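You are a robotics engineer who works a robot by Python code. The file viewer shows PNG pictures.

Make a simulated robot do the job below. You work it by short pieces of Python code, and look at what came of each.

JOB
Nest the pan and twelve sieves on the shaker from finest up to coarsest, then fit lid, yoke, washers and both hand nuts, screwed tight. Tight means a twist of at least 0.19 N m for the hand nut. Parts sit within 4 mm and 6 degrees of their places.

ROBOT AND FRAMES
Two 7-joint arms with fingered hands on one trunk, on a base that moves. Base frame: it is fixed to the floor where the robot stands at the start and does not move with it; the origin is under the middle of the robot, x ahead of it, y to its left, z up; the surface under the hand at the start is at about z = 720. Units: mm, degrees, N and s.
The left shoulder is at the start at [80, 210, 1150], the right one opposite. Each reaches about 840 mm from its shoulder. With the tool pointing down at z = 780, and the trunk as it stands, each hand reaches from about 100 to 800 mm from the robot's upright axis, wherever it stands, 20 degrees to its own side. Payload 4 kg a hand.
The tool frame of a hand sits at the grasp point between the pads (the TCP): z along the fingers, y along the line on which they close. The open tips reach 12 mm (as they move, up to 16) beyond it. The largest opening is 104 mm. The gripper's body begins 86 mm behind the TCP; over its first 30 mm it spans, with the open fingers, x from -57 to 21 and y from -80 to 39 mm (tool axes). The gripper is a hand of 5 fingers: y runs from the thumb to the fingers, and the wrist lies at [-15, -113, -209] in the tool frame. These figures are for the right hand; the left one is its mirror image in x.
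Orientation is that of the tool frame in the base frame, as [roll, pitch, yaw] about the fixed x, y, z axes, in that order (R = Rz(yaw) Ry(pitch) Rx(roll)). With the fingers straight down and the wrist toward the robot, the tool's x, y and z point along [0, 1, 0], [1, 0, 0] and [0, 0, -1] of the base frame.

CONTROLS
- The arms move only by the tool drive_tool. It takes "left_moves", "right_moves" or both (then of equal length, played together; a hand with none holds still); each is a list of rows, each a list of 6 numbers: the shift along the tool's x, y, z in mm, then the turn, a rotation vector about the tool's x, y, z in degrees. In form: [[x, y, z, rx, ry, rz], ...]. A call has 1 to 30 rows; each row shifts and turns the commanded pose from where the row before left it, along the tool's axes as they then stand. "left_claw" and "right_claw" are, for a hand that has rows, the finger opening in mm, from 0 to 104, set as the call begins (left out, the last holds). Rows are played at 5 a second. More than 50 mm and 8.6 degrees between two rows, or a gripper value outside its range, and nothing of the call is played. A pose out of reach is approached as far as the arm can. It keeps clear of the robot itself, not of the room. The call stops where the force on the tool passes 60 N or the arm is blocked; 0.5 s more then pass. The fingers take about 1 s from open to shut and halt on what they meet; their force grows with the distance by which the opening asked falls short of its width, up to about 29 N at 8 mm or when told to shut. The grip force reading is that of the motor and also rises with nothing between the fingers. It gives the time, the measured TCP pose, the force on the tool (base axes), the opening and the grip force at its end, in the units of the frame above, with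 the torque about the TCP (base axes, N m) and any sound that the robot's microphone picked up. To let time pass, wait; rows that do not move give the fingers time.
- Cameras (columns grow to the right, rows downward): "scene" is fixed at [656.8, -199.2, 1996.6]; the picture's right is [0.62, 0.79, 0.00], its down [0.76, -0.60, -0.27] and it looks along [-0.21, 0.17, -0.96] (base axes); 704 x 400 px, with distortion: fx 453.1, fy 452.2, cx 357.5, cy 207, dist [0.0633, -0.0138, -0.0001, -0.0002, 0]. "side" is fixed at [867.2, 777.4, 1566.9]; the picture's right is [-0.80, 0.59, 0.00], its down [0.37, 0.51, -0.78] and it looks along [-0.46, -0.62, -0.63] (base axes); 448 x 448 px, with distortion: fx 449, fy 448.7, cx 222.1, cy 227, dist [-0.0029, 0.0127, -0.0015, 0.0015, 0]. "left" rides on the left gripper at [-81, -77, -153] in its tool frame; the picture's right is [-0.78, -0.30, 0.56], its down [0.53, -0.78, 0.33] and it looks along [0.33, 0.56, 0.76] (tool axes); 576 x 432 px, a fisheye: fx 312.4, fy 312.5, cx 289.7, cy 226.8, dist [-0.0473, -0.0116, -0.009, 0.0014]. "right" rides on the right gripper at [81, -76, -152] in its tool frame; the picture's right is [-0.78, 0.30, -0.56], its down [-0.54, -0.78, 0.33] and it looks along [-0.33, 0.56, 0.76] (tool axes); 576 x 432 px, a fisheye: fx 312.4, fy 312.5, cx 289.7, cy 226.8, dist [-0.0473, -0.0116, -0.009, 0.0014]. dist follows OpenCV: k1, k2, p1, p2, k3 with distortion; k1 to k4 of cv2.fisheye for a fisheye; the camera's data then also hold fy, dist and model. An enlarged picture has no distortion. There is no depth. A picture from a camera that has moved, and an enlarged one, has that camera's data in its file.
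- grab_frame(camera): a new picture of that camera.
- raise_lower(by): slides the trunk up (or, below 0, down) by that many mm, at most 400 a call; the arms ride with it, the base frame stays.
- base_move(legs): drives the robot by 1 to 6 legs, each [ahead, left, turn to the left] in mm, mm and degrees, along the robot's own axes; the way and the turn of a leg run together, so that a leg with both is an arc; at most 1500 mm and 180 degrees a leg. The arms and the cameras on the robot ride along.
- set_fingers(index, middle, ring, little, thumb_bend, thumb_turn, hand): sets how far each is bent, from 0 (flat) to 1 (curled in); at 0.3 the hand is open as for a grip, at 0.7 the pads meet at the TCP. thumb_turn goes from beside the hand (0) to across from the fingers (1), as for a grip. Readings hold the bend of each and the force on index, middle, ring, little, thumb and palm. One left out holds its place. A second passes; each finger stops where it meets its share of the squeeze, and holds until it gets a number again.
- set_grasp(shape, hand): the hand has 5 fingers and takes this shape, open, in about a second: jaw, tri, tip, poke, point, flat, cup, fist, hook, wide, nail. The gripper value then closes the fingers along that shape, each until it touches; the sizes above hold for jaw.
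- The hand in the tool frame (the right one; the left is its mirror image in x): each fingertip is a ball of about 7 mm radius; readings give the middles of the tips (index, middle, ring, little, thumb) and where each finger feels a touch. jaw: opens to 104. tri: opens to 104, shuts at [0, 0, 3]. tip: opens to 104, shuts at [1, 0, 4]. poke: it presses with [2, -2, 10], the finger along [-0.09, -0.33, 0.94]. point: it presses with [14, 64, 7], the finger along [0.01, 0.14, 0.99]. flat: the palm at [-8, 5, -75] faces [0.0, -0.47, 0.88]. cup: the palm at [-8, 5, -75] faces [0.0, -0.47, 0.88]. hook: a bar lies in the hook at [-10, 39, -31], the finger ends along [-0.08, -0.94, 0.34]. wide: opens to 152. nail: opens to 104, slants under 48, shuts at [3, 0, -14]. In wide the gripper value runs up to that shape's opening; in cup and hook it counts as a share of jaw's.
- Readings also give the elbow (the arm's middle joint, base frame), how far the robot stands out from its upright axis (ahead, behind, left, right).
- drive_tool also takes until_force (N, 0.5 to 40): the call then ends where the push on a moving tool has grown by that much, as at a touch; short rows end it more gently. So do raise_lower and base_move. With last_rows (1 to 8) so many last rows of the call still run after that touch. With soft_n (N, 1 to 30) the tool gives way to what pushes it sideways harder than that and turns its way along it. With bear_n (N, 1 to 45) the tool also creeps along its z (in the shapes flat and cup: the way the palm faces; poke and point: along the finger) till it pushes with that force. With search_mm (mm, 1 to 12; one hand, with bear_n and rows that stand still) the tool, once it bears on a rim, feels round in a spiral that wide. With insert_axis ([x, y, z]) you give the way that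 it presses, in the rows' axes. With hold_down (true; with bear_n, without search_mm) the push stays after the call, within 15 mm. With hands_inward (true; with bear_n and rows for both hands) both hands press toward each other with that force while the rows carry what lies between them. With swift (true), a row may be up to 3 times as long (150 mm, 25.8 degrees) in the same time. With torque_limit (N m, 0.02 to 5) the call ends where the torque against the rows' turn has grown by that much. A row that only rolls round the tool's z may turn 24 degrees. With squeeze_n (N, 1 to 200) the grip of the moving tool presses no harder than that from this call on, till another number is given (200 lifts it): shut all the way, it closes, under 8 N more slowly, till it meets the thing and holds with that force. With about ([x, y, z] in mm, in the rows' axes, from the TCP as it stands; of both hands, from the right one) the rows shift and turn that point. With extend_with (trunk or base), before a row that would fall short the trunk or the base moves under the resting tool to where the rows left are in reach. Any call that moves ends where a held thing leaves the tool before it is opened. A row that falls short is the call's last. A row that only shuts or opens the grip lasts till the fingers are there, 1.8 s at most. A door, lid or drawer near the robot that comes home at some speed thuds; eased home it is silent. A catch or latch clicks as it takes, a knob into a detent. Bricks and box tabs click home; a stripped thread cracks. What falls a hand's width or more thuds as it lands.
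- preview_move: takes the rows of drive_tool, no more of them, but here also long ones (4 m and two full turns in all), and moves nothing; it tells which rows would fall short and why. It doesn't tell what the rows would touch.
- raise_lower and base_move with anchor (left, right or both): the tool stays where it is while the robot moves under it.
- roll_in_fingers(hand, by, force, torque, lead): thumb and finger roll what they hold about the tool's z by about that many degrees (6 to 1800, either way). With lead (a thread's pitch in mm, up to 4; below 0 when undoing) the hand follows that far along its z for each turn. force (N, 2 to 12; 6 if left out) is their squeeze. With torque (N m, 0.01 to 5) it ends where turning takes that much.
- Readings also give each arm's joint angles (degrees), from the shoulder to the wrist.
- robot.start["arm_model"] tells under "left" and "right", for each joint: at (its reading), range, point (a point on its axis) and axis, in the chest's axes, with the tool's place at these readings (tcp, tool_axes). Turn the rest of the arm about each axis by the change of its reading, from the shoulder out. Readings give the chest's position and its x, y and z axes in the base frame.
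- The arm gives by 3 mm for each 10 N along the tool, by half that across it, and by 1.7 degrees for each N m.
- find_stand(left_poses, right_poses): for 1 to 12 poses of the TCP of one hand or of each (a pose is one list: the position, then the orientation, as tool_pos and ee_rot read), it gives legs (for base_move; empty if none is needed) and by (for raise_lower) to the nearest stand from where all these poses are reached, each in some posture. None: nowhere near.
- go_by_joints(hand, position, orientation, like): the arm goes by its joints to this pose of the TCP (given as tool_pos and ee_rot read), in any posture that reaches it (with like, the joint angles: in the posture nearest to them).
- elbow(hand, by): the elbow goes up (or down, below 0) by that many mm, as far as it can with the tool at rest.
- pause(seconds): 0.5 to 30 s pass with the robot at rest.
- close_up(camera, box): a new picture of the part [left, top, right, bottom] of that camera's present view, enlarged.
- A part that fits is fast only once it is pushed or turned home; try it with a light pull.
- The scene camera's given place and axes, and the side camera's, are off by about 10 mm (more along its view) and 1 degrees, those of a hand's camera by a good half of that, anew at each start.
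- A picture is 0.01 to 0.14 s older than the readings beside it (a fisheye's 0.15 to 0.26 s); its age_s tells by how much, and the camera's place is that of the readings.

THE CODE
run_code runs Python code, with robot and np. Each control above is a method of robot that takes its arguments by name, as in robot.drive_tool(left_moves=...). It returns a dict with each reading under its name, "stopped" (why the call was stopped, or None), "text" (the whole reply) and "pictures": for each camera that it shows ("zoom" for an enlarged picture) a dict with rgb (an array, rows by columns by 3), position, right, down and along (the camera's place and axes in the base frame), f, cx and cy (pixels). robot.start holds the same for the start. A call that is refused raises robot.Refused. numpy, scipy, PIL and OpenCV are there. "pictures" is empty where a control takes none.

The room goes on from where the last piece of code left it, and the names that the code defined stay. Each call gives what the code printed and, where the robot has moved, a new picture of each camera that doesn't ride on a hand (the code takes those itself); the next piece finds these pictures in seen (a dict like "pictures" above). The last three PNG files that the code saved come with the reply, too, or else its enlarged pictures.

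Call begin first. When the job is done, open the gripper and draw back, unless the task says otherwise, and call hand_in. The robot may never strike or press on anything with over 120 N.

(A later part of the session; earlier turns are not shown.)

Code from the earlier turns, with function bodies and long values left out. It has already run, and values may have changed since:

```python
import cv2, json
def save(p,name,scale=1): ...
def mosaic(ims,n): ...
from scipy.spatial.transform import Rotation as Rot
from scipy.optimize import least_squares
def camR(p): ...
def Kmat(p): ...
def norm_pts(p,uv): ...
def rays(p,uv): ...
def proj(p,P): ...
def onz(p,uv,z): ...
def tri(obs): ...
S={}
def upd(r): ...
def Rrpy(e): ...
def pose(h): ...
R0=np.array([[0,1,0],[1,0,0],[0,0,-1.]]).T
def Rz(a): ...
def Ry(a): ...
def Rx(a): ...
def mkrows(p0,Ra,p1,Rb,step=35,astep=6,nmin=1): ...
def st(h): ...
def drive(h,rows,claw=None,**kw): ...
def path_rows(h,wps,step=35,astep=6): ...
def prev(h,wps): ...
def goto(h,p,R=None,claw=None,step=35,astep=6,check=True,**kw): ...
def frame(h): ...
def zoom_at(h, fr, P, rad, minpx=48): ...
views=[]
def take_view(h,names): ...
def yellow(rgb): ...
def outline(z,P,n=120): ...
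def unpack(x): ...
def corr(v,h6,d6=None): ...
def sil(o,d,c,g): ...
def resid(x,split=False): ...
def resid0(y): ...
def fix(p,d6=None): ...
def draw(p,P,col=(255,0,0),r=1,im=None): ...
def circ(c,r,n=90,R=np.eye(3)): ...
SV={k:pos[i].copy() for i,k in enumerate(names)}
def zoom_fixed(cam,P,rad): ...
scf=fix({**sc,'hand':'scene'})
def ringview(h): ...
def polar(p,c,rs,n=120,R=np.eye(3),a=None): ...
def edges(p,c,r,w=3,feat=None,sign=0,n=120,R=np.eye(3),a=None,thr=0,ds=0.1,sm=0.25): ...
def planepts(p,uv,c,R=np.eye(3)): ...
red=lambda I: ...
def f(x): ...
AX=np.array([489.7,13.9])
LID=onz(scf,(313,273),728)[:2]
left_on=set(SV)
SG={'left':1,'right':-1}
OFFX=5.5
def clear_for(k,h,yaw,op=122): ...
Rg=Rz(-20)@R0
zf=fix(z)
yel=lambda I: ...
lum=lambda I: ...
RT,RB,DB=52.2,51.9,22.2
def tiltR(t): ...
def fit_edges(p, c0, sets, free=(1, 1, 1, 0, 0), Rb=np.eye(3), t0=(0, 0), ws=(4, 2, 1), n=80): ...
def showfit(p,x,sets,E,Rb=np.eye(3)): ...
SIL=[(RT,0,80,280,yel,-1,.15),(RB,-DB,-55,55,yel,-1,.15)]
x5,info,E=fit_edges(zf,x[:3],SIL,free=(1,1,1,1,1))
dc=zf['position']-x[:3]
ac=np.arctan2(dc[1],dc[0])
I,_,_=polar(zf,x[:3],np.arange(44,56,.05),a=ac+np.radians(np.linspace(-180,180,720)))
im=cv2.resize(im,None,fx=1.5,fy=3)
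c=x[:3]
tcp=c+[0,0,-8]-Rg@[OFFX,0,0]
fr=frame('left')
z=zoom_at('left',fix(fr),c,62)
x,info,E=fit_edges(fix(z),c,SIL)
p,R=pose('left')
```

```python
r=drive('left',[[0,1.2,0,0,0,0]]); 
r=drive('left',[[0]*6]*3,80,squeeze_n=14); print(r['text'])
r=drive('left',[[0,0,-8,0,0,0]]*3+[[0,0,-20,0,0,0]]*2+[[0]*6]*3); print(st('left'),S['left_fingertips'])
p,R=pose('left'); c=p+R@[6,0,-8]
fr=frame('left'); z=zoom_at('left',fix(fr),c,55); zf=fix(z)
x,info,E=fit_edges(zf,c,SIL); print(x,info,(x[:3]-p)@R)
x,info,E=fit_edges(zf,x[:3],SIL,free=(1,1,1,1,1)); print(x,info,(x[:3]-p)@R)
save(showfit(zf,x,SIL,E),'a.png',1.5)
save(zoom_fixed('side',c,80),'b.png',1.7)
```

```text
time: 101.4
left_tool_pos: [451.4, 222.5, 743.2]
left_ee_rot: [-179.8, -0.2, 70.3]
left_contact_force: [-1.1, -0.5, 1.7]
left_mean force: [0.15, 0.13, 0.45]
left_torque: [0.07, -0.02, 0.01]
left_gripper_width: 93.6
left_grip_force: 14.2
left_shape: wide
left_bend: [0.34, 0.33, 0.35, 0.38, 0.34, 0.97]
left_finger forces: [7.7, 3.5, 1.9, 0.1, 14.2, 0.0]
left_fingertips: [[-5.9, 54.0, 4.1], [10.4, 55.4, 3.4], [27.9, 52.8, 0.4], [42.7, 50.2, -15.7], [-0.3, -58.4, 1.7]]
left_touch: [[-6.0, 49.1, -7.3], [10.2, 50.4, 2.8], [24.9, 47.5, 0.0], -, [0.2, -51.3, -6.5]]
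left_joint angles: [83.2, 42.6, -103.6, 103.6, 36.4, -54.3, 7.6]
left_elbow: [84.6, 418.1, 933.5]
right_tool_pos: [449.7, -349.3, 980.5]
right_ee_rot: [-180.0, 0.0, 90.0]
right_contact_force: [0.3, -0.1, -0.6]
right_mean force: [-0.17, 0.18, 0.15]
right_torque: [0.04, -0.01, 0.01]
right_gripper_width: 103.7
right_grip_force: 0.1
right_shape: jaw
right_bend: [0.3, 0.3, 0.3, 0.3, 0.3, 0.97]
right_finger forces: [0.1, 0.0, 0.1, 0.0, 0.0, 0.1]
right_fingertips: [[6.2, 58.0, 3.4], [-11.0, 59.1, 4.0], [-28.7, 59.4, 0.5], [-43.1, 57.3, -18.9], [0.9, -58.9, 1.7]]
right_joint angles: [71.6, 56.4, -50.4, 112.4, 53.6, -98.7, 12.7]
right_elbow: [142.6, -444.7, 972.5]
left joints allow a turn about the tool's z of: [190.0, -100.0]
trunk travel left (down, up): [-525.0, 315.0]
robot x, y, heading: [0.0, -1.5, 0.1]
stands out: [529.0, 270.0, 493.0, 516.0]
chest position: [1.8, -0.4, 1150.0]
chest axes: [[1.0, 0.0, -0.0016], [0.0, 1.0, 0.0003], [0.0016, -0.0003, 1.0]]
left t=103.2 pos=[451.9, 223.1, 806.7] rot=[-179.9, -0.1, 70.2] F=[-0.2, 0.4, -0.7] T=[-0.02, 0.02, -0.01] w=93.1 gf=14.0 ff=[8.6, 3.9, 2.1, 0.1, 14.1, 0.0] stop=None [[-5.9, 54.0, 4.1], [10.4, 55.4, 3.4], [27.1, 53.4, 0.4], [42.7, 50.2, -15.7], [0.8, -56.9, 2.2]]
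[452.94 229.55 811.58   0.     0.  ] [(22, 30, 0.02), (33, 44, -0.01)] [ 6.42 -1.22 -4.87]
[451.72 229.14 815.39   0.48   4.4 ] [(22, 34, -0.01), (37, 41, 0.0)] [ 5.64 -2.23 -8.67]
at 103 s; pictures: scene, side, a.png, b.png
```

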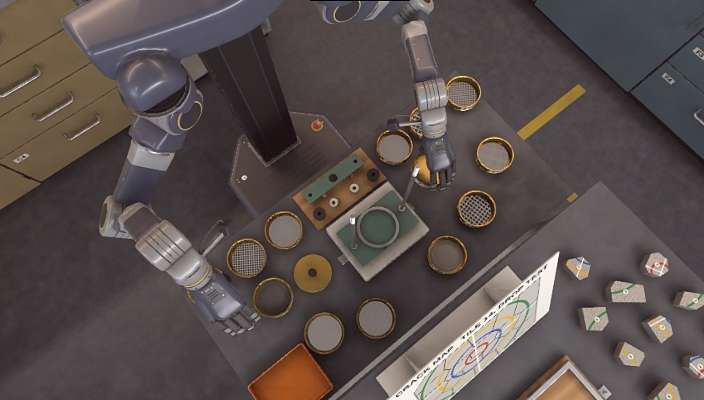

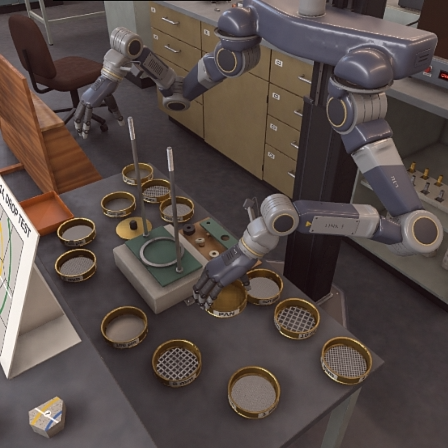

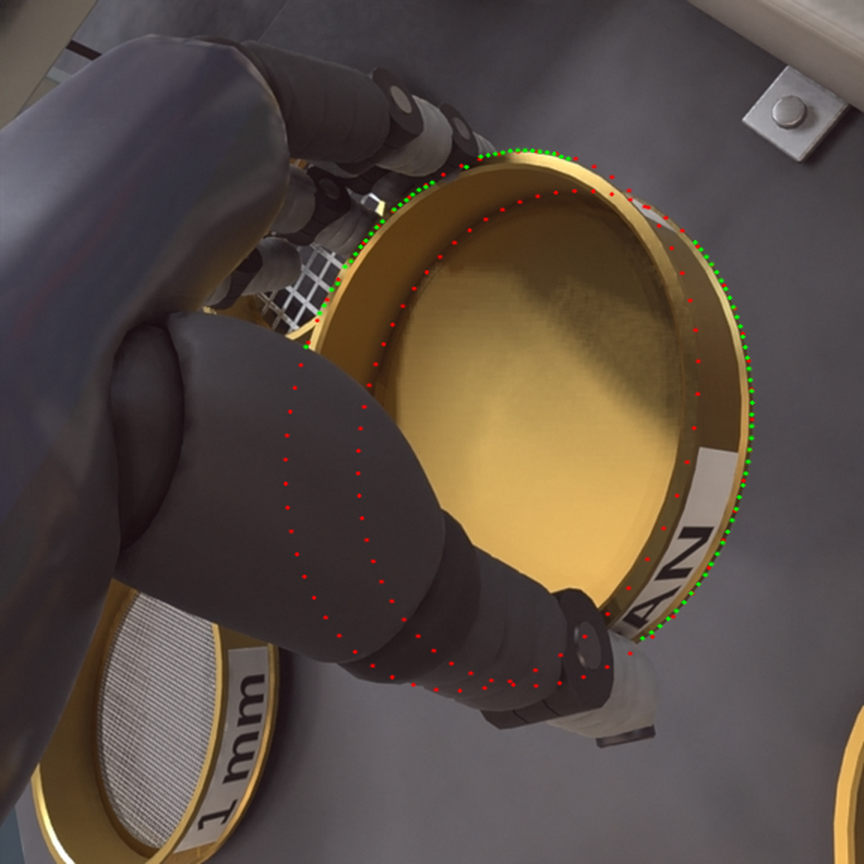

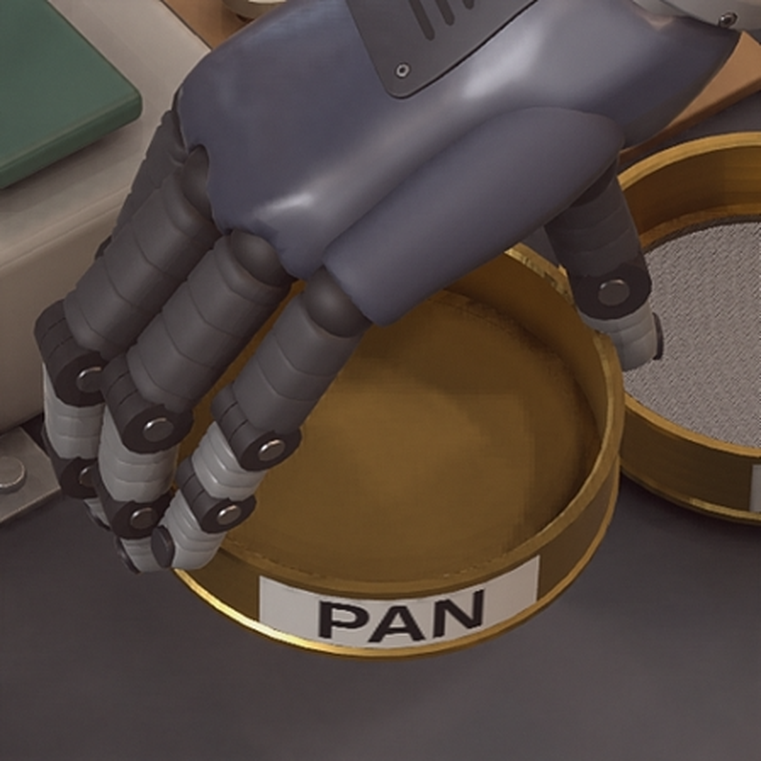

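```python
FULL=[(RT,0,80,280,yel,-1,.15),(RB,-DB,-55,55,yel,-1,.15),(51.9,0,-80,80,None,0,.15),(49.2,0,-180,180,None,0,.15)]
def fit_held(h,show=None,zt=-7,off=None):
    p,R=pose(h); c=p+R@(np.array([SG[h]*OFFX,0,zt]) if off is None else off)
    fr=frame(h); z=zoom_at(h,fix(fr),c,52); zf=fix(z); Rb=R@np.diag([1,-1,-1.])
    x,info,E=fit_edges(zf,c,SIL,free=(1,1,0,0,0),Rb=Rb)
    best=None
    for t0 in((0,0),(1.5,0),(-1.5,0),(0,1.5),(0,-1.5)):
        y,_,_=fit_edges(zf,x[:3],SIL,Rb=Rb,t0=t0,ws=(2,1))
        y,info,E=fit_edges(zf,y[:3],FULL,free=(1,1,1,1,1),Rb=Rb,t0=t0,ws=(1.3,1,1,.8))
        n=sum(i[0] for i in info)
        if best is None or n>best[0]: best=(n,y,info,E)
    n,y,info,E=best
    off=(y[:3]-p)@R; ax=(tiltR(y[3:])@Rb)[:,2]@R
    if show: save(showfit(zf,y,FULL,E,Rb),show,1.5)
    return off,ax,info
off,ax,info=fit_held('left','a.png'); print(off,np.degrees(ax[:2]),info)
```

```text
[ 6.7  -2.05 -6.24] [ 3.16 -0.79] [(11, 25, -0.31), (45, 45, 0.08), (32, 39, 0.01), (87, 99, -0.01)]
at 103 s; pictures: a.png
```

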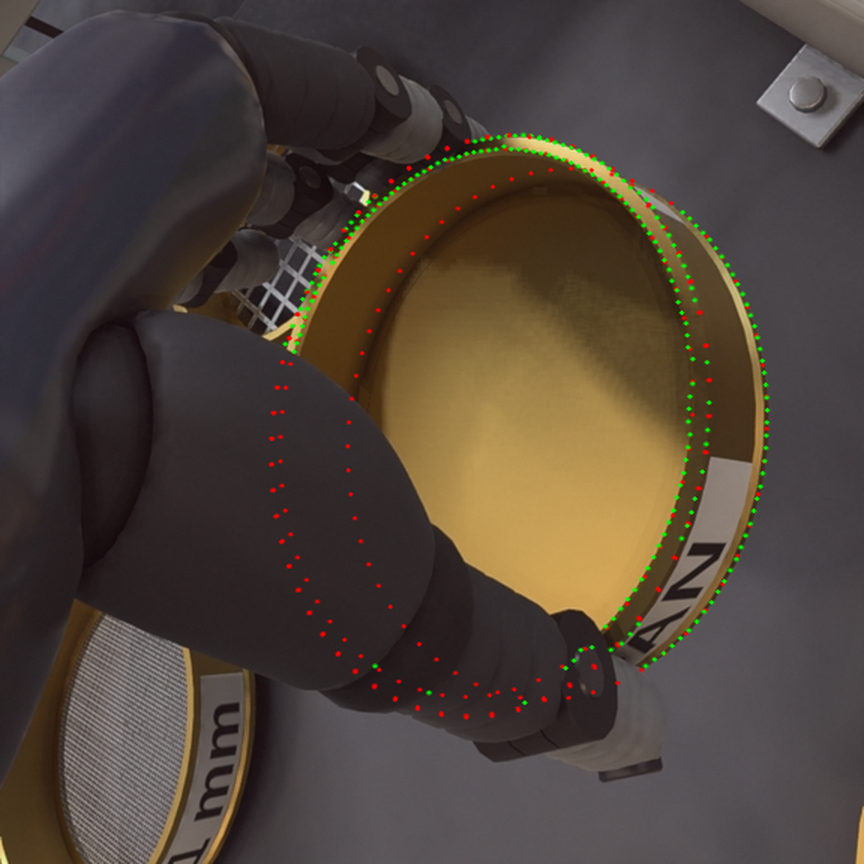

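```python
def fit_fixed(cam,c,t0=(0,0),show=None,sets=None,free=(1,1,1,1,1)):
    z=fix(zoom_fixed(cam,c,68)); sets=sets or FULL
    y,info,E=fit_edges(z,c,SIL,free=(1,1,0,0,0),t0=t0,ws=(6,3,2))
    y,info,E=fit_edges(z,y[:3],SIL,free=free,t0=t0,ws=(2,1.5))
    y,info,E=fit_edges(z,y[:3],sets,free=free,t0=y[3:],ws=(1.3,1.2,1))
    if show: save(showfit(z,y,sets,E),show,2)
    return y,info
p,R=pose('left'); c=p+R@off; a=R@ax; print(c,'tilt by hand cam',np.degrees([-a[1],a[0]]))
print(fit_fixed('side',c,show='a.png'))
print(fit_fixed('side',np.r_[SV['L4'],749],show='b.png'))
print(fit_fixed('side',np.r_[SV['L5'],749]))
```

```text
[452.25 230.09 812.95] tilt by hand cam [-3.11  0.39]
(array([461.9 , 237.07, 824.26,  -2.96,   0.21]), [(11, 16, -0.06), (31, 46, 0.07), (48, 60, -0.04), (44, 111, -0.05)])
(array([528.32, 426.59, 753.55,   0.45,   0.16]), [(88, 88, -0.06), (29, 48, 0.08), (29, 70, 0.45), (57, 132, 0.12)])
(array([616.23, 276.41, 752.35,   0.22,   0.04]), [(88, 88, -0.11), (26, 48, 0.19), (66, 68, -0.01), (93, 148, 0.08)])
at 103 s; pictures: a.png, b.png
```

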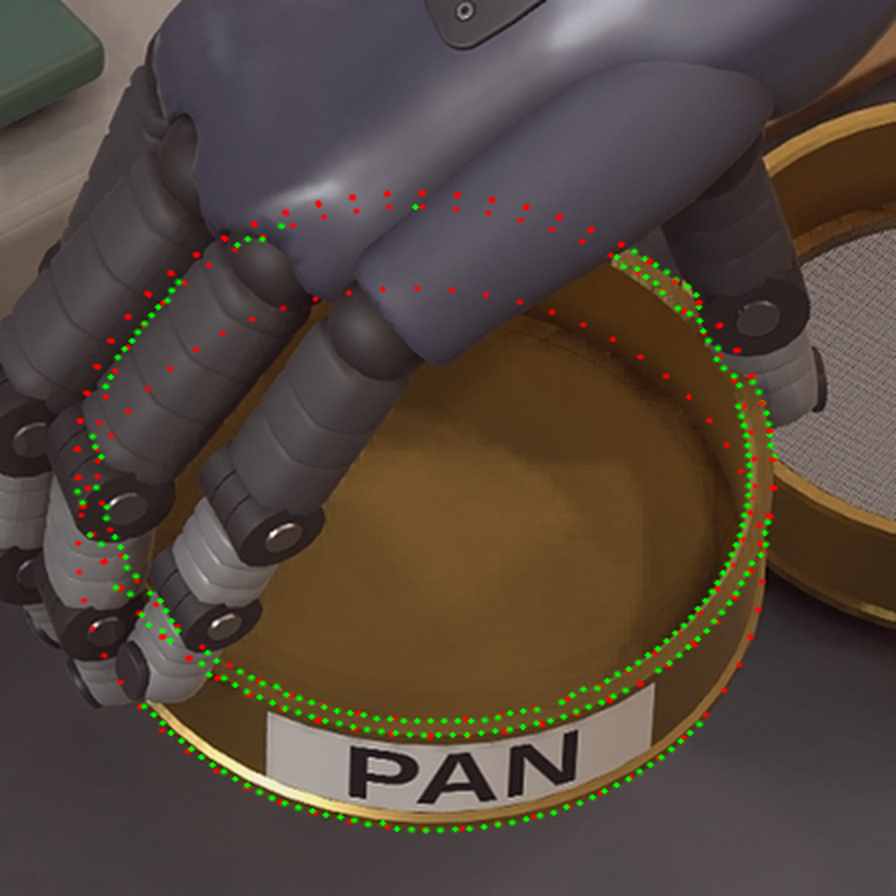

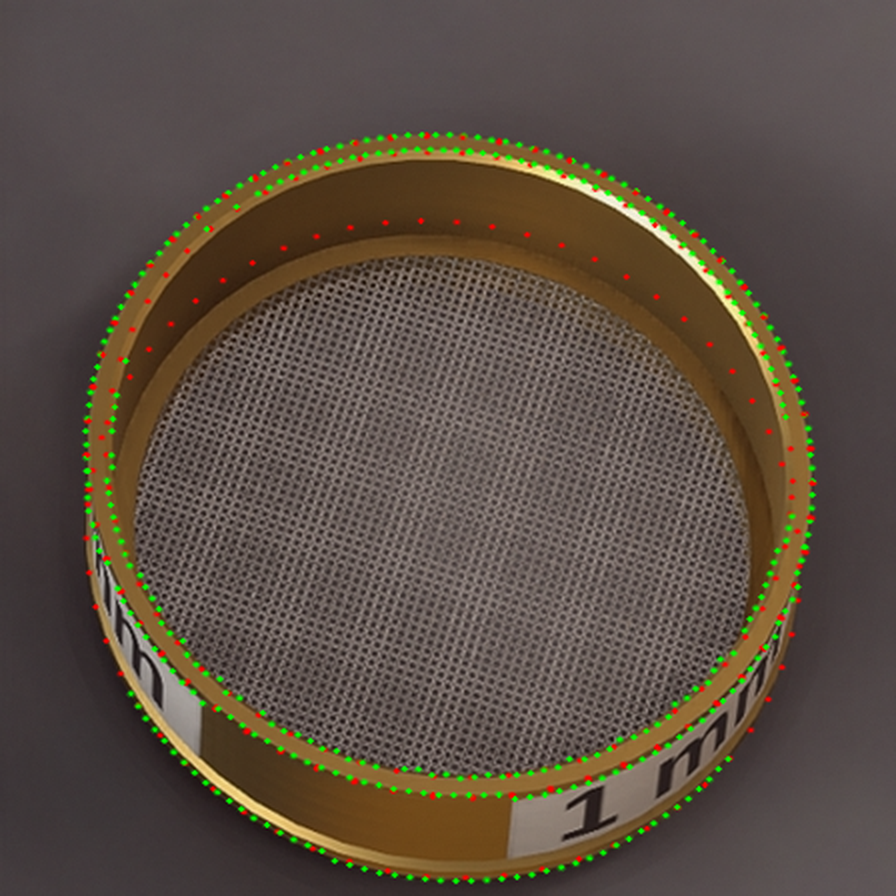

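```python
def level_R(ax,Rn=R0):
    a=Rn@ax; v=np.cross(a,[0,0,1.]); s=np.linalg.norm(v)
    return Rot.from_rotvec(v/max(s,1e-9)*np.arcsin(s)).as_matrix()@Rn
def tcp_for(ctop,off,R): return np.array(ctop,float)-R@off
left_on.discard('PAN')
Rl=level_R(ax)
goto('left',[452,240,1200],Rg); goto('left',tcp_for(np.r_[AX,1205],off,Rl),Rl); print(st('left'),S['left_elbow'])
goto('left',tcp_for(np.r_[AX,1100],off,Rl),Rl,until_force=5); print(st('left'),S['left_elbow'])
goto('left',tcp_for(np.r_[AX,805.4+30+30],off,Rl),Rl,until_force=5); upd(robot.pause(seconds=.5)); print(st('left'),S['left_elbow'])
off,ax,info=fit_held('left','a.png',off=off); print(off,np.degrees(ax[:2]),info)
fr=frame('left'); zf=fix(zoom_at('left',fix(fr),np.r_[AX,810],60))
RING=[(55.7,0,-100,100,red,-1,.15),(48,0,-100,100,red,1,.15)]
x,info,E=fit_edges(zf,np.r_[AX,805.4],RING,free=(1,1,0,0,0),ws=(3,2,1)); print(x,info)
x2,info,E=fit_edges(zf,x[:3],RING,ws=(2,1)); print(x2,info)
save(showfit(zf,x,RING,E),'b.png',1.5)
p,R=pose('left'); print('held',p+R@off,np.degrees((R@ax)[:2]))
```

```text
left t=108.5 pos=[491.4, 6.6, 1200.0] rot=[-179.3, -2.9, 89.8] F=[-0.6, -0.8, -1.5] T=[-0.04, -0.01, -0.01] w=95.2 gf=14.5 ff=[7.8, 3.7, 2.4, 0.0, 13.0, 0.0] stop=None [354.4, 275.6, 1262.3]
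left t=113.4 pos=[491.2, 8.5, 1092.3] rot=[-179.2, -3.0, 90.2] F=[0.5, 1.6, -2.6] T=[-0.01, 0.0, -0.01] w=93.5 gf=14.5 ff=[8.0, 4.4, 1.5, 0.0, 13.1, 0.0] stop=None [357.7, 300.3, 1223.3]
left t=123.7 pos=[491.3, 7.8, 860.0] rot=[-179.3, -3.4, 89.9] F=[0.7, 0.2, -1.2] T=[0.0, 0.03, 0.0] w=95.1 gf=14.1 ff=[7.7, 4.2, 1.6, 0.0, 12.5, 0.1] stop=None [358.6, 307.8, 1110.0]
[ 8.61 -3.1  -6.22] [ 5.72 -1.12] [(12, 21, -0.28), (44, 46, 0.04), (37, 47, 0.06), (64, 87, -0.06)]
[488.04  14.41 805.4    0.     0.  ] [(66, 74, -0.09), (65, 72, 0.1)]
[488.34  14.75 803.82   0.     0.  ] [(72, 73, -0.01), (65, 75, 0.0)]
held [488.29  16.03 866.76] [-0.41  2.33]
at 124 s; pictures: scene, side, a.png, b.png
```

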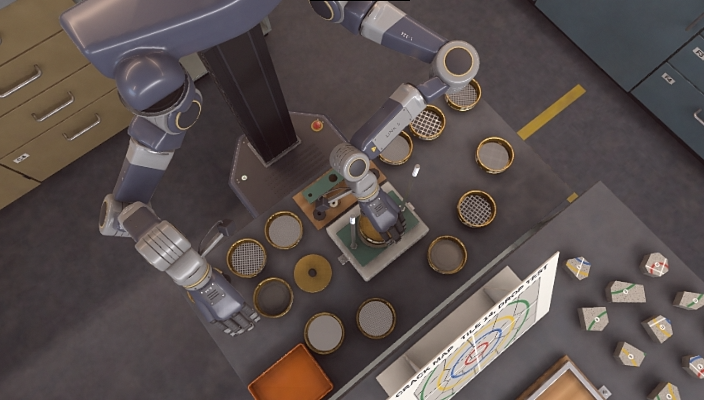

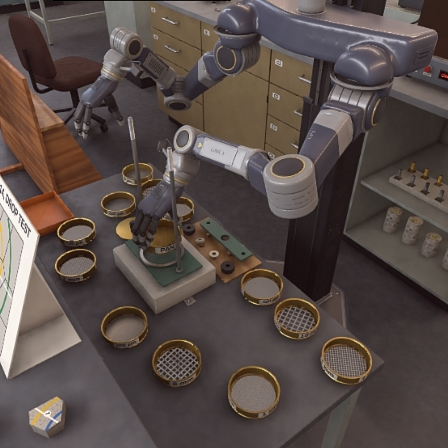

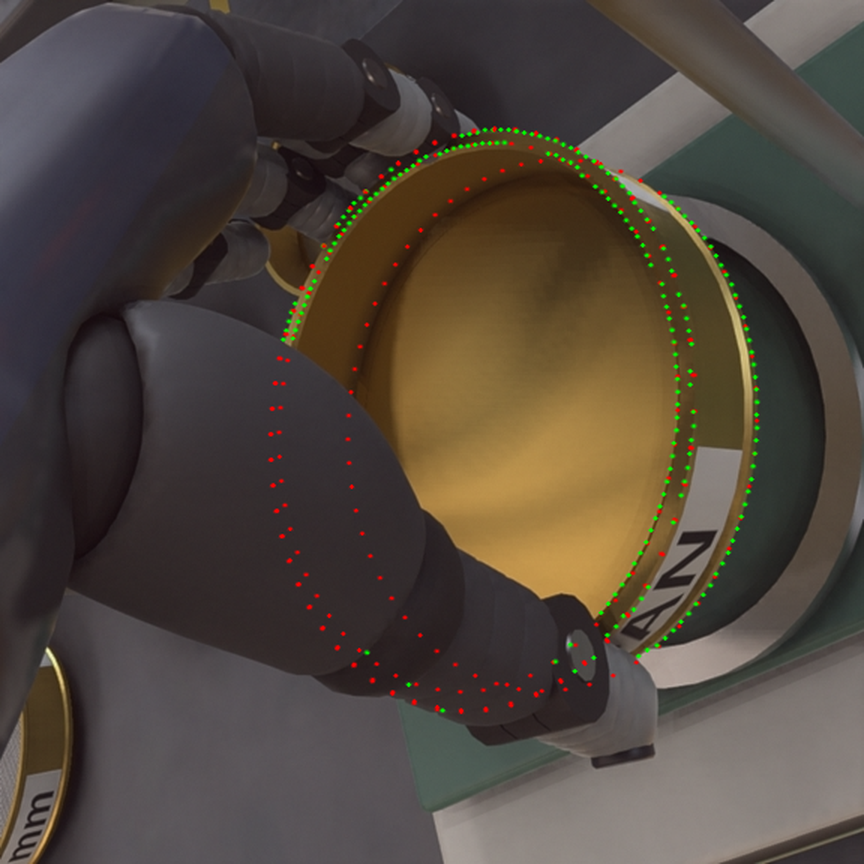

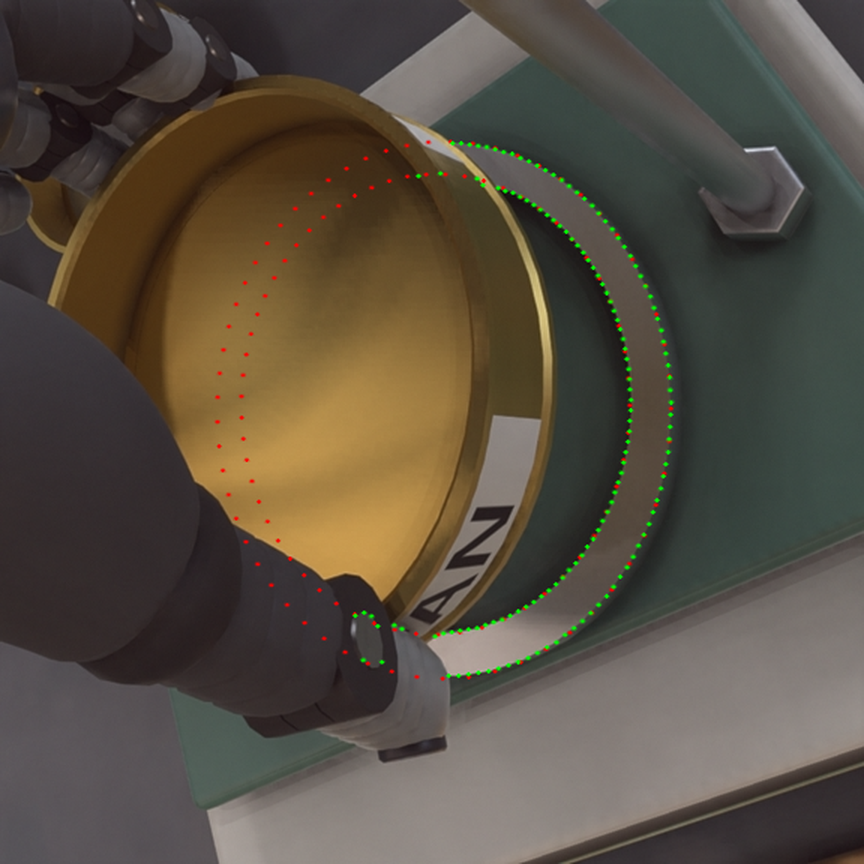

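```python
def align(h,off,ax,tc,gap):
    Rl=level_R(ax); return goto(h,tcp_for([tc[0],tc[1],tc[2]+gap],off,Rl),Rl,check=False)
def hold(h,n=2): return drive(h,[[0]*6]*n)
align('left',off,ax,[488.2,14.6,804.6],30+8); hold('left')
off,ax,info=fit_held('left',off=off); print(off,np.degrees(ax[:2]),info)
fr=frame('left'); zf=fix(zoom_at('left',fix(fr),np.r_[AX,815],56))
RING=[(55.7,0,-85,85,red,-1,.15),(48,0,-60,60,red,1,.15)]
x,info,E=fit_edges(zf,[488.2,14.6,804.6],RING,free=(1,1,0,0,0),ws=(3,2,1)); print(x,info)
x2,info,E=fit_edges(zf,x[:3],RING,ws=(2,1)); print(x2,info)
save(showfit(zf,x,RING,E),'a.png',1.5)
p,R=pose('left'); print('held',p+R@off,np.degrees((R@ax)[:2]))
save(zoom_fixed('side',np.r_[AX,820],70),'b.png',2)
```

```text
[  8.22  -1.11 -10.12] [ 5.61 -0.77] [(5, 25, -0.36), (30, 46, 0.05), (21, 45, 0.14), (67, 87, -0.02)]
[489.39  13.76 804.6    0.     0.  ] [(64, 65, 0.0), (45, 49, 0.0)]
[489.28  13.65 805.02   0.     0.  ] [(65, 65, -0.02), (46, 49, 0.01)]
held [488.92  13.78 844.6 ] [ 0.42 -0.08]
at 125 s; pictures: scene, side, a.png, b.png
```

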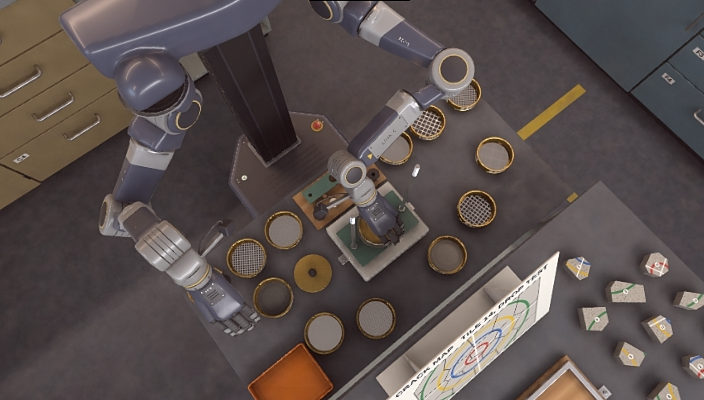

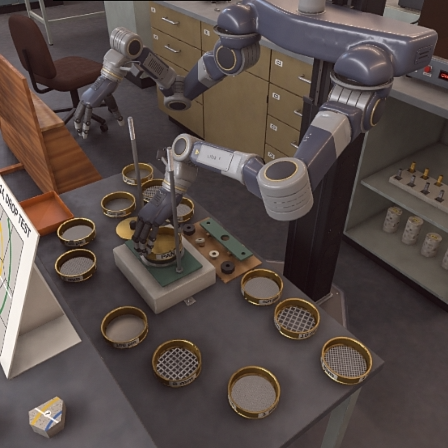

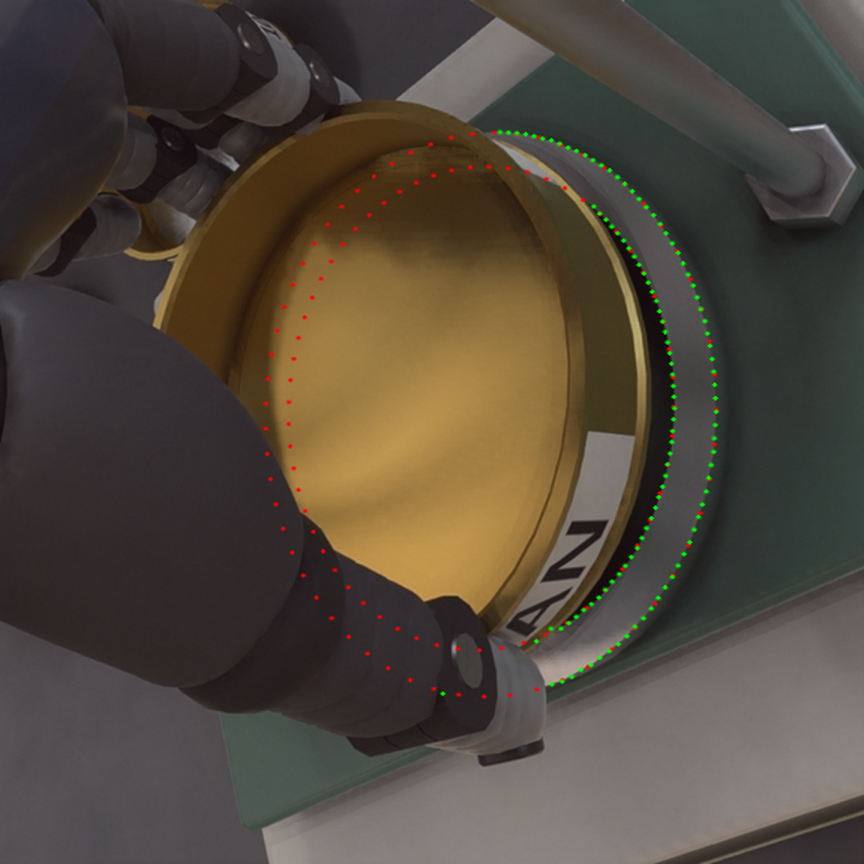

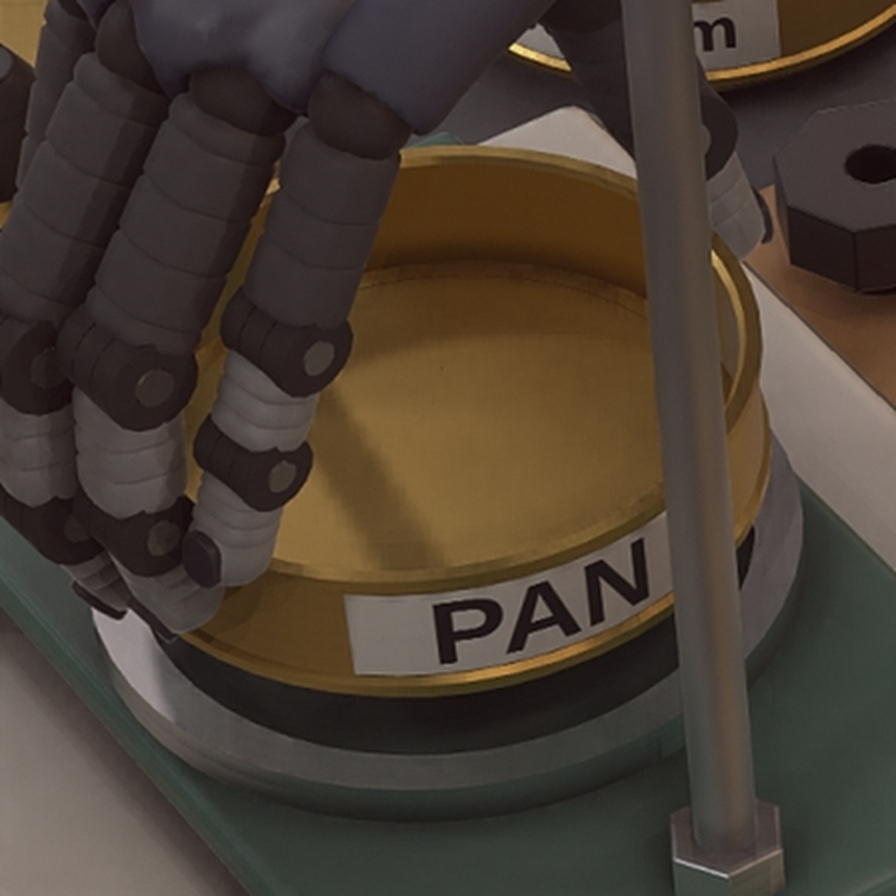

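```python
def fit_held(h,off0,ax0=None,show=None,zf=None):
    p,R=pose(h); c=p+R@off0
    if zf is None: fr=frame(h); zf=fix(zoom_at(h,fix(fr),c,54))
    Rb=R@np.diag([1,-1,-1.]); 
    if ax0 is not None:
        v=np.cross(Rb[:,2],R@ax0); Rb=Rot.from_rotvec(v).as_matrix()@Rb
    best=None
    for t0 in((0,0),(2,0),(-2,0),(0,2),(0,-2)):
        y,_,_=fit_edges(zf,c,SIL,free=(1,1,0,0,0),Rb=Rb,t0=t0,ws=(4,2))
        y,info,E=fit_edges(zf,y[:3],FULL,free=(1,1,0,1,1),Rb=Rb,t0=t0,ws=(1.3,1.2,1,.8))
        n=sum(i[0] for i in info)
        if best is None or n>best[0]: best=(n,y,info,E)
    n,y,info,E=best
    off=(y[:3]-p)@R; ax=(tiltR(y[3:])@Rb)[:,2]@R
    if show: save(showfit(zf,y,FULL,E,Rb),show,1.5)
    return off,ax,info
for zt in(-4,-5,-6.2,-7.5,-9):
    o,a,info=fit_held('left',np.array([8.6,-3.1,zt]),ax,zf=zf); print(o,np.degrees(a[:2]),info,p+R@o)
off,ax,info=fit_held('left',np.array([8.6,-3.1,-6.2]),ax,zf=zf,show='a.png')
zs=fix(zoom_fixed('side',np.r_[AX,820],70))
xr,info,E=fit_edges(zs,np.r_[AX,804.6],[(55.7,0,-90,70,red,-1,.1),(48,0,-50,40,red,1,.1)],free=(1,1,0,0,0),ws=(5,3,2,1)); print('ring side',xr,info)
c=p+R@off; c[:2]+=xr[:2]-x[:2]
y,info,E=fit_edges(zs,c,FULL[1:],free=(1,1,0,0,0),ws=(1.5,1.2,1)); print('pan side',y,info); save(showfit(zs,y,FULL[1:],E),'b.png',2)
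```

```text
[ 9.33  1.13 -4.02] [ 8.06 -1.55] [(11, 14, -0.0), (30, 48, -0.0), (35, 49, 0.19), (34, 74, -0.16)] [491.03  15.49 838.6 ]
[ 9.25  0.76 -5.02] [ 4.23 -1.56] [(6, 17, 0.07), (35, 46, 0.18), (32, 38, 0.01), (49, 72, -0.04)] [490.68  15.3  839.59]
[ 8.96  0.28 -6.23] [ 6.59 -0.51] [(12, 16, 0.02), (32, 46, -0.08), (41, 50, 0.13), (41, 78, -0.24)] [490.23  14.9  840.79]
[ 8.8  -0.08 -7.54] [ 5.42 -0.02] [(8, 12, 0.08), (41, 45, 0.19), (41, 49, 0.08), (48, 90, -0.22)] [489.9   14.6  842.08]
[ 8.38 -0.81 -9.07] [5.36 0.93] [(7, 14, -0.08), (34, 41, -0.01), (40, 50, 0.19), (63, 89, -0.1)] [489.19  14.04 843.57]
ring side [493.39  16.71 804.6    0.     0.  ] [(57, 58, -0.0), (40, 40, 0.05)]
pan side [493.96  18.46 840.79   0.     0.  ] [(0, 0, None), (9, 27, -0.2), (43, 77, 0.0)]
at 125 s; pictures: a.png, b.png
```

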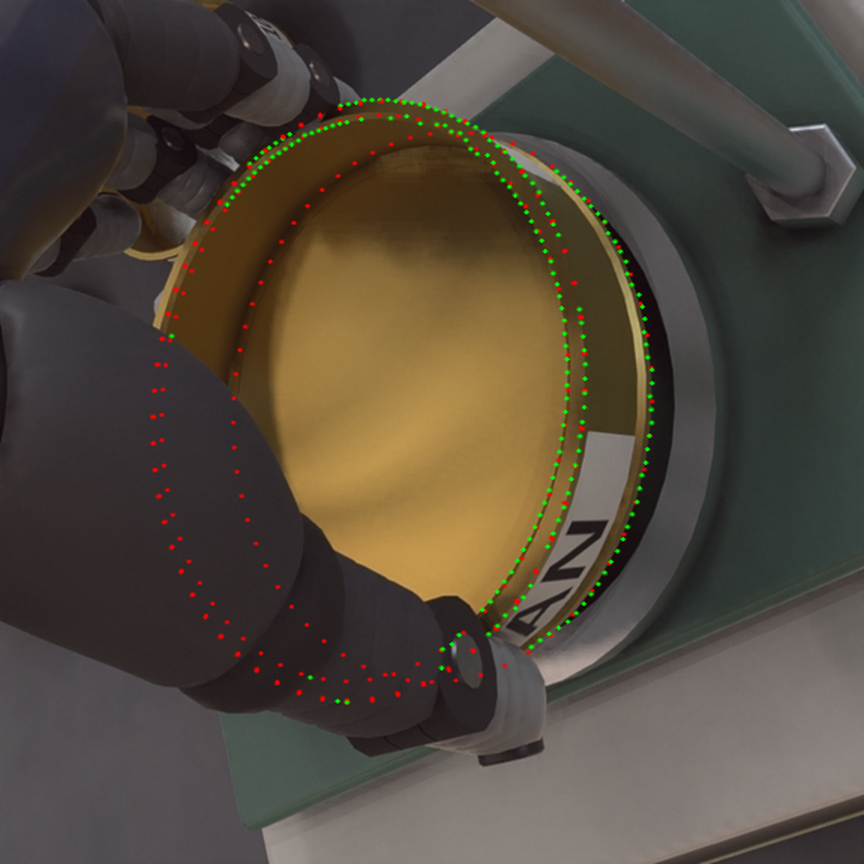

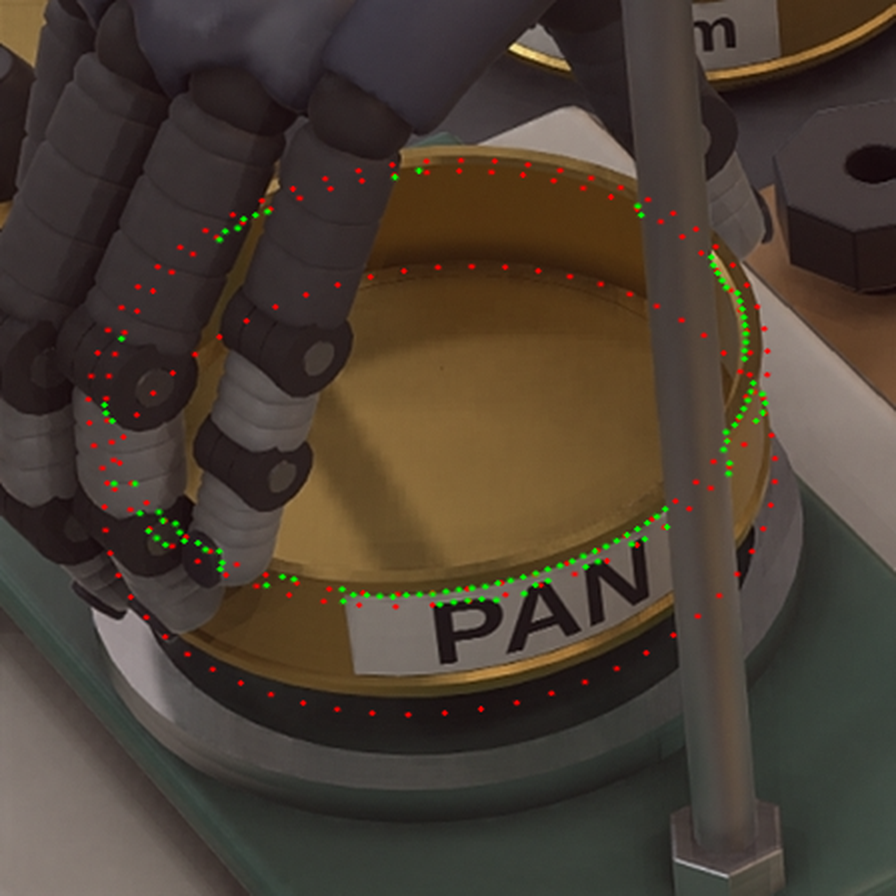

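```python
def fit_multi(pics,c0,setsl,free=(1,1,1,1,1),t0=(0,0),ws=(2,1.3,1),n=80):
    x=np.r_[np.array(c0,float),t0]; fi=np.array(free,bool)
    for w in ws:
        R=tiltR(x[3:]); EE=[]
        for p,sets in zip(pics,setsl):
            dc=(p['position']-x[:3])@R; ac=np.arctan2(dc[1],dc[0]); E=[]
            for r,dz,a0,a1,feat,sg,thr in sets:
                a=ac+np.radians(np.linspace(a0,a1,max(10,int(n*abs(a1-a0)/180))))
                E.append(edges(p,x[:3]+R[:,2]*dz,r,w if feat is not None else min(w,1.3),feat,sg,R=R,a=a,thr=thr))
            EE.append(E)
        D=[[rays(p,e) if len(e) else np.zeros((0,3)) for e in E] for p,E in zip(pics,EE)]
        def f(y,split=False):
            xx=x.copy(); xx[fi]=y; R=tiltR(xx[3:]); rs=[]
            for p,sets,Dp in zip(pics,setsl,D):
                for d,s in zip(Dp,sets):
                    c=xx[:3]+R[:,2]*s[1]; t=((c-p['position'])@R[:,2])/(d@R[:,2]); rs.append(np.linalg.norm(p['position']+d*t[:,None]-c,axis=1)-s[0])
            return rs if split else np.concatenate(rs)
        s=least_squares(f,x[fi],loss='soft_l1',f_scale=w/8); s=least_squares(f,s.x,loss='cauchy',f_scale=.2); x[fi]=s.x
    rs=f(x[fi],True)
    info=[(int((np.abs(r)<.3).sum()),len(r),round(float(np.median(r)),2) if len(r) else None) for r in rs]
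    return x,info,EE
zs2=dict(zs); zs2['position']=zs['position']+np.r_[x[:2]-xr[:2],0]
y,info,EE=fit_multi([zf,zs2],[489,13.8,844],[FULL,FULL],ws=(3,2,1.3,1,.8)); print(y,info,(y[:3]-p)@R)
save(np.hstack([showfit(zf,y,FULL,EE[0]),cv2.resize(showfit(zs2,y,FULL,EE[1]),(576,576))]),'a.png',1.5)
save(draw(zf,np.r_[circ(p+R@[8.61,-3.1,-6.22],52.2),circ(p+R@[8.61,-3.1,-6.22]-[0,0,22.2],51.9)],r=.8),'b.png',1.5)
print(S['left_fingertips'],S['left_touch'],S['left_finger forces'])
```

```text
[489.36  13.8  844.32   0.13   0.79] [(7, 25, -0.3), (36, 45, 0.17), (31, 50, 0.1), (66, 90, -0.01), (0, 5, -0.62), (15, 18, -0.07), (42, 51, -0.01), (50, 88, 0.13)] [ 8.22 -0.66 -9.84]
[[-5.9, 54.0, 4.1], [10.4, 55.4, 3.4], [26.9, 53.9, 0.6], [42.7, 50.2, -15.7], [-0.5, -57.2, 2.2]] [[-4.7, 48.5, -6.8], [10.3, 51.6, 3.6], [26.6, 48.2, 0.8], None, [0.2, -51.3, -4.2]] [6.9, 4.2, 2.1, 0.0, 12.5, 0.0]
at 125 s; pictures: a.png, b.png
```

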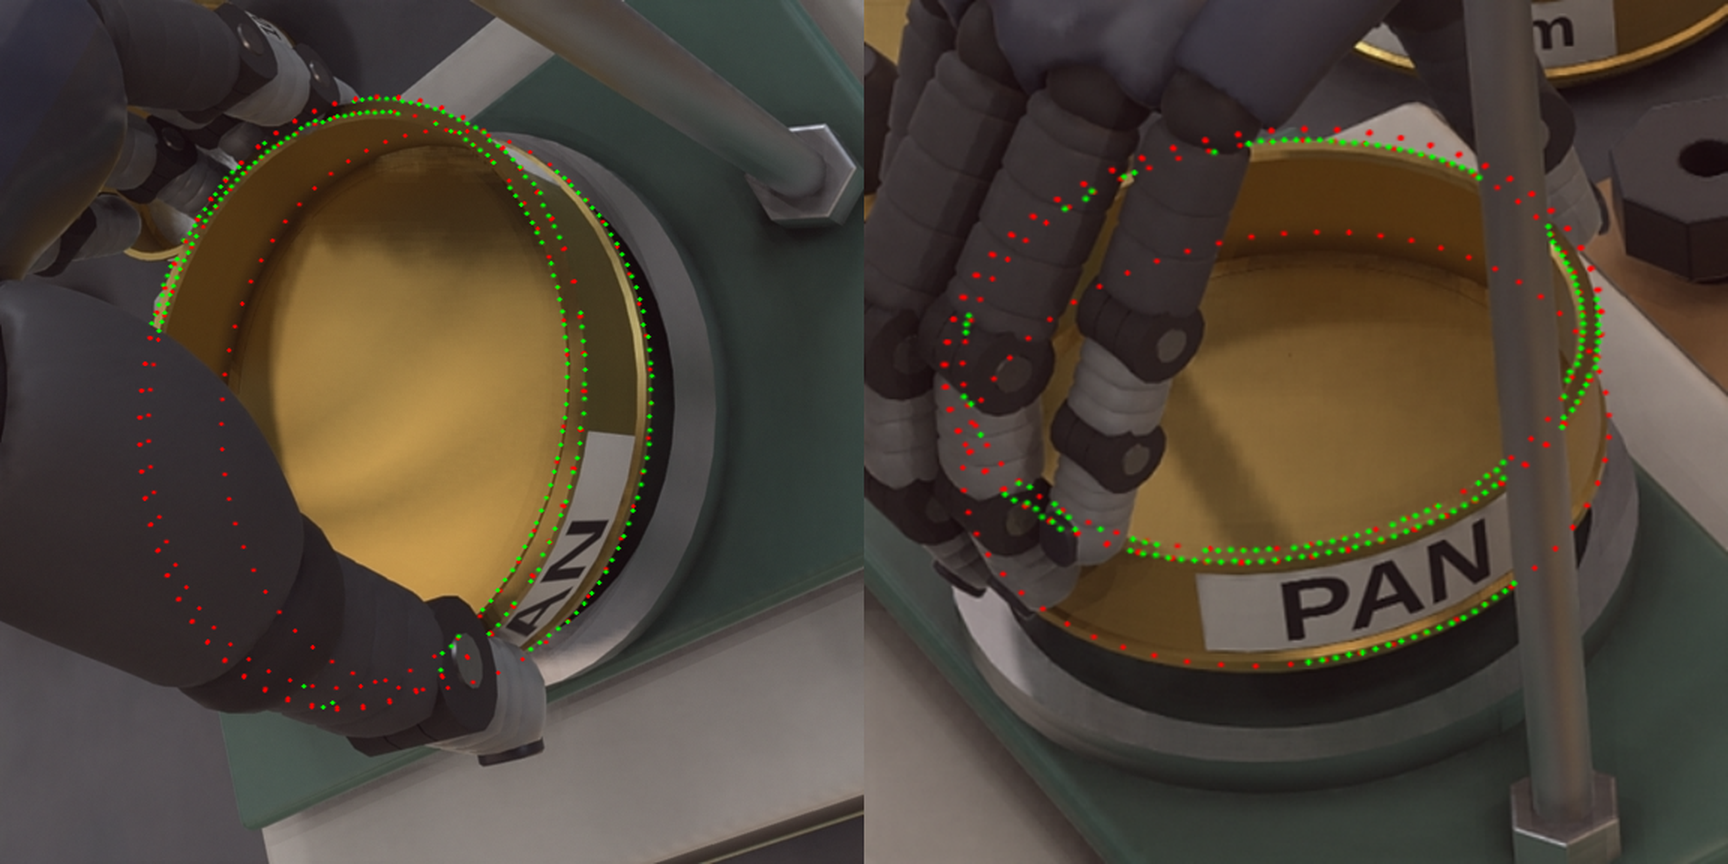

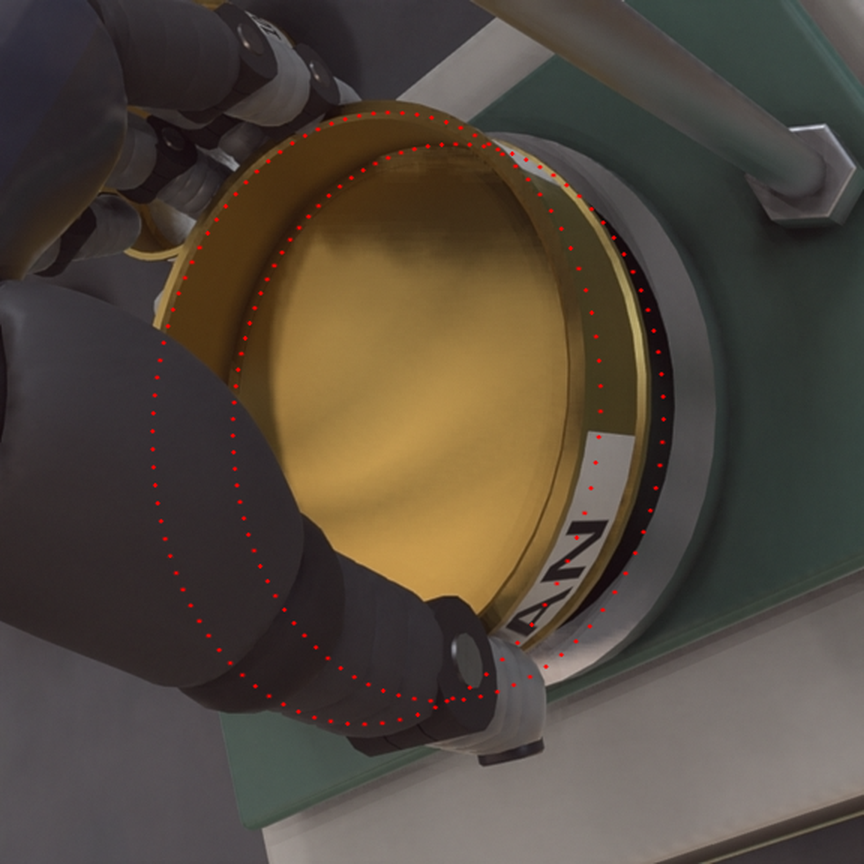

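```python
MOUNT={}
for h in('left','right'):
    vs=[v for v in views if v['hand']==h]
    T=np.array([(v['position']-v['tool'][0])@v['tool'][1] for v in vs]); Q=Rot.from_matrix([v['tool'][1].T@camR(v) for v in vs])
    print(h,np.median(T,0),T.std(0),np.degrees((Q*Q.mean().inv()).magnitude()))
    MOUNT[h]=(np.median(T,0),Q.mean().as_matrix())
def tool_from(p):
    t,Q=MOUNT[p['hand']]; R=camR(p)@Q.T; return p['position']-R@t,R
print('stored',pose('left')[0],'from last picture',tool_from(fr)[0],Rot.from_matrix(tool_from(fr)[1]).as_euler('xyz',degrees=True),S['left_ee_rot'])
r=robot.grab_frame(camera='left'); print(r.keys()); q=r['pictures']['left']; q['hand']='left'; print(tool_from(q)[0])
upd(robot.pause(seconds=.5)); print(st('left'))
```

```text
left [ -80.87  -76.11 -153.38] [0.85 0.74 0.72] [0.14 0.21 0.08 0.16 0.1  0.09 0.27 0.17 0.06 0.08 0.18]
right [  81.14  -75.44 -152.14] [1.09 0.41 0.85] [0.25 0.13 0.24 0.06 0.14 0.22 0.06 0.22 0.23 0.04 0.02 0.13]
stored [489.8   6.6 833.7] from last picture [490.46   6.58 836.  ] [-178.78   -5.62   89.87] [-178.8, -5.7, 89.9]
dict_keys(['stopped', 'text', 'taken', 'pictures'])
[490.46   6.58 836.  ]
left t=125.3 pos=[489.7, 6.6, 833.8] rot=[-178.8, -5.7, 89.9] F=[0.2, 0.4, -1.3] T=[-0.01, -0.01, 0.0] w=93.6 gf=13.9 ff=[6.9, 4.3, 2.0, 0.1, 12.5, 0.0] stop=None
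at 125 s; pictures: scene, side
```

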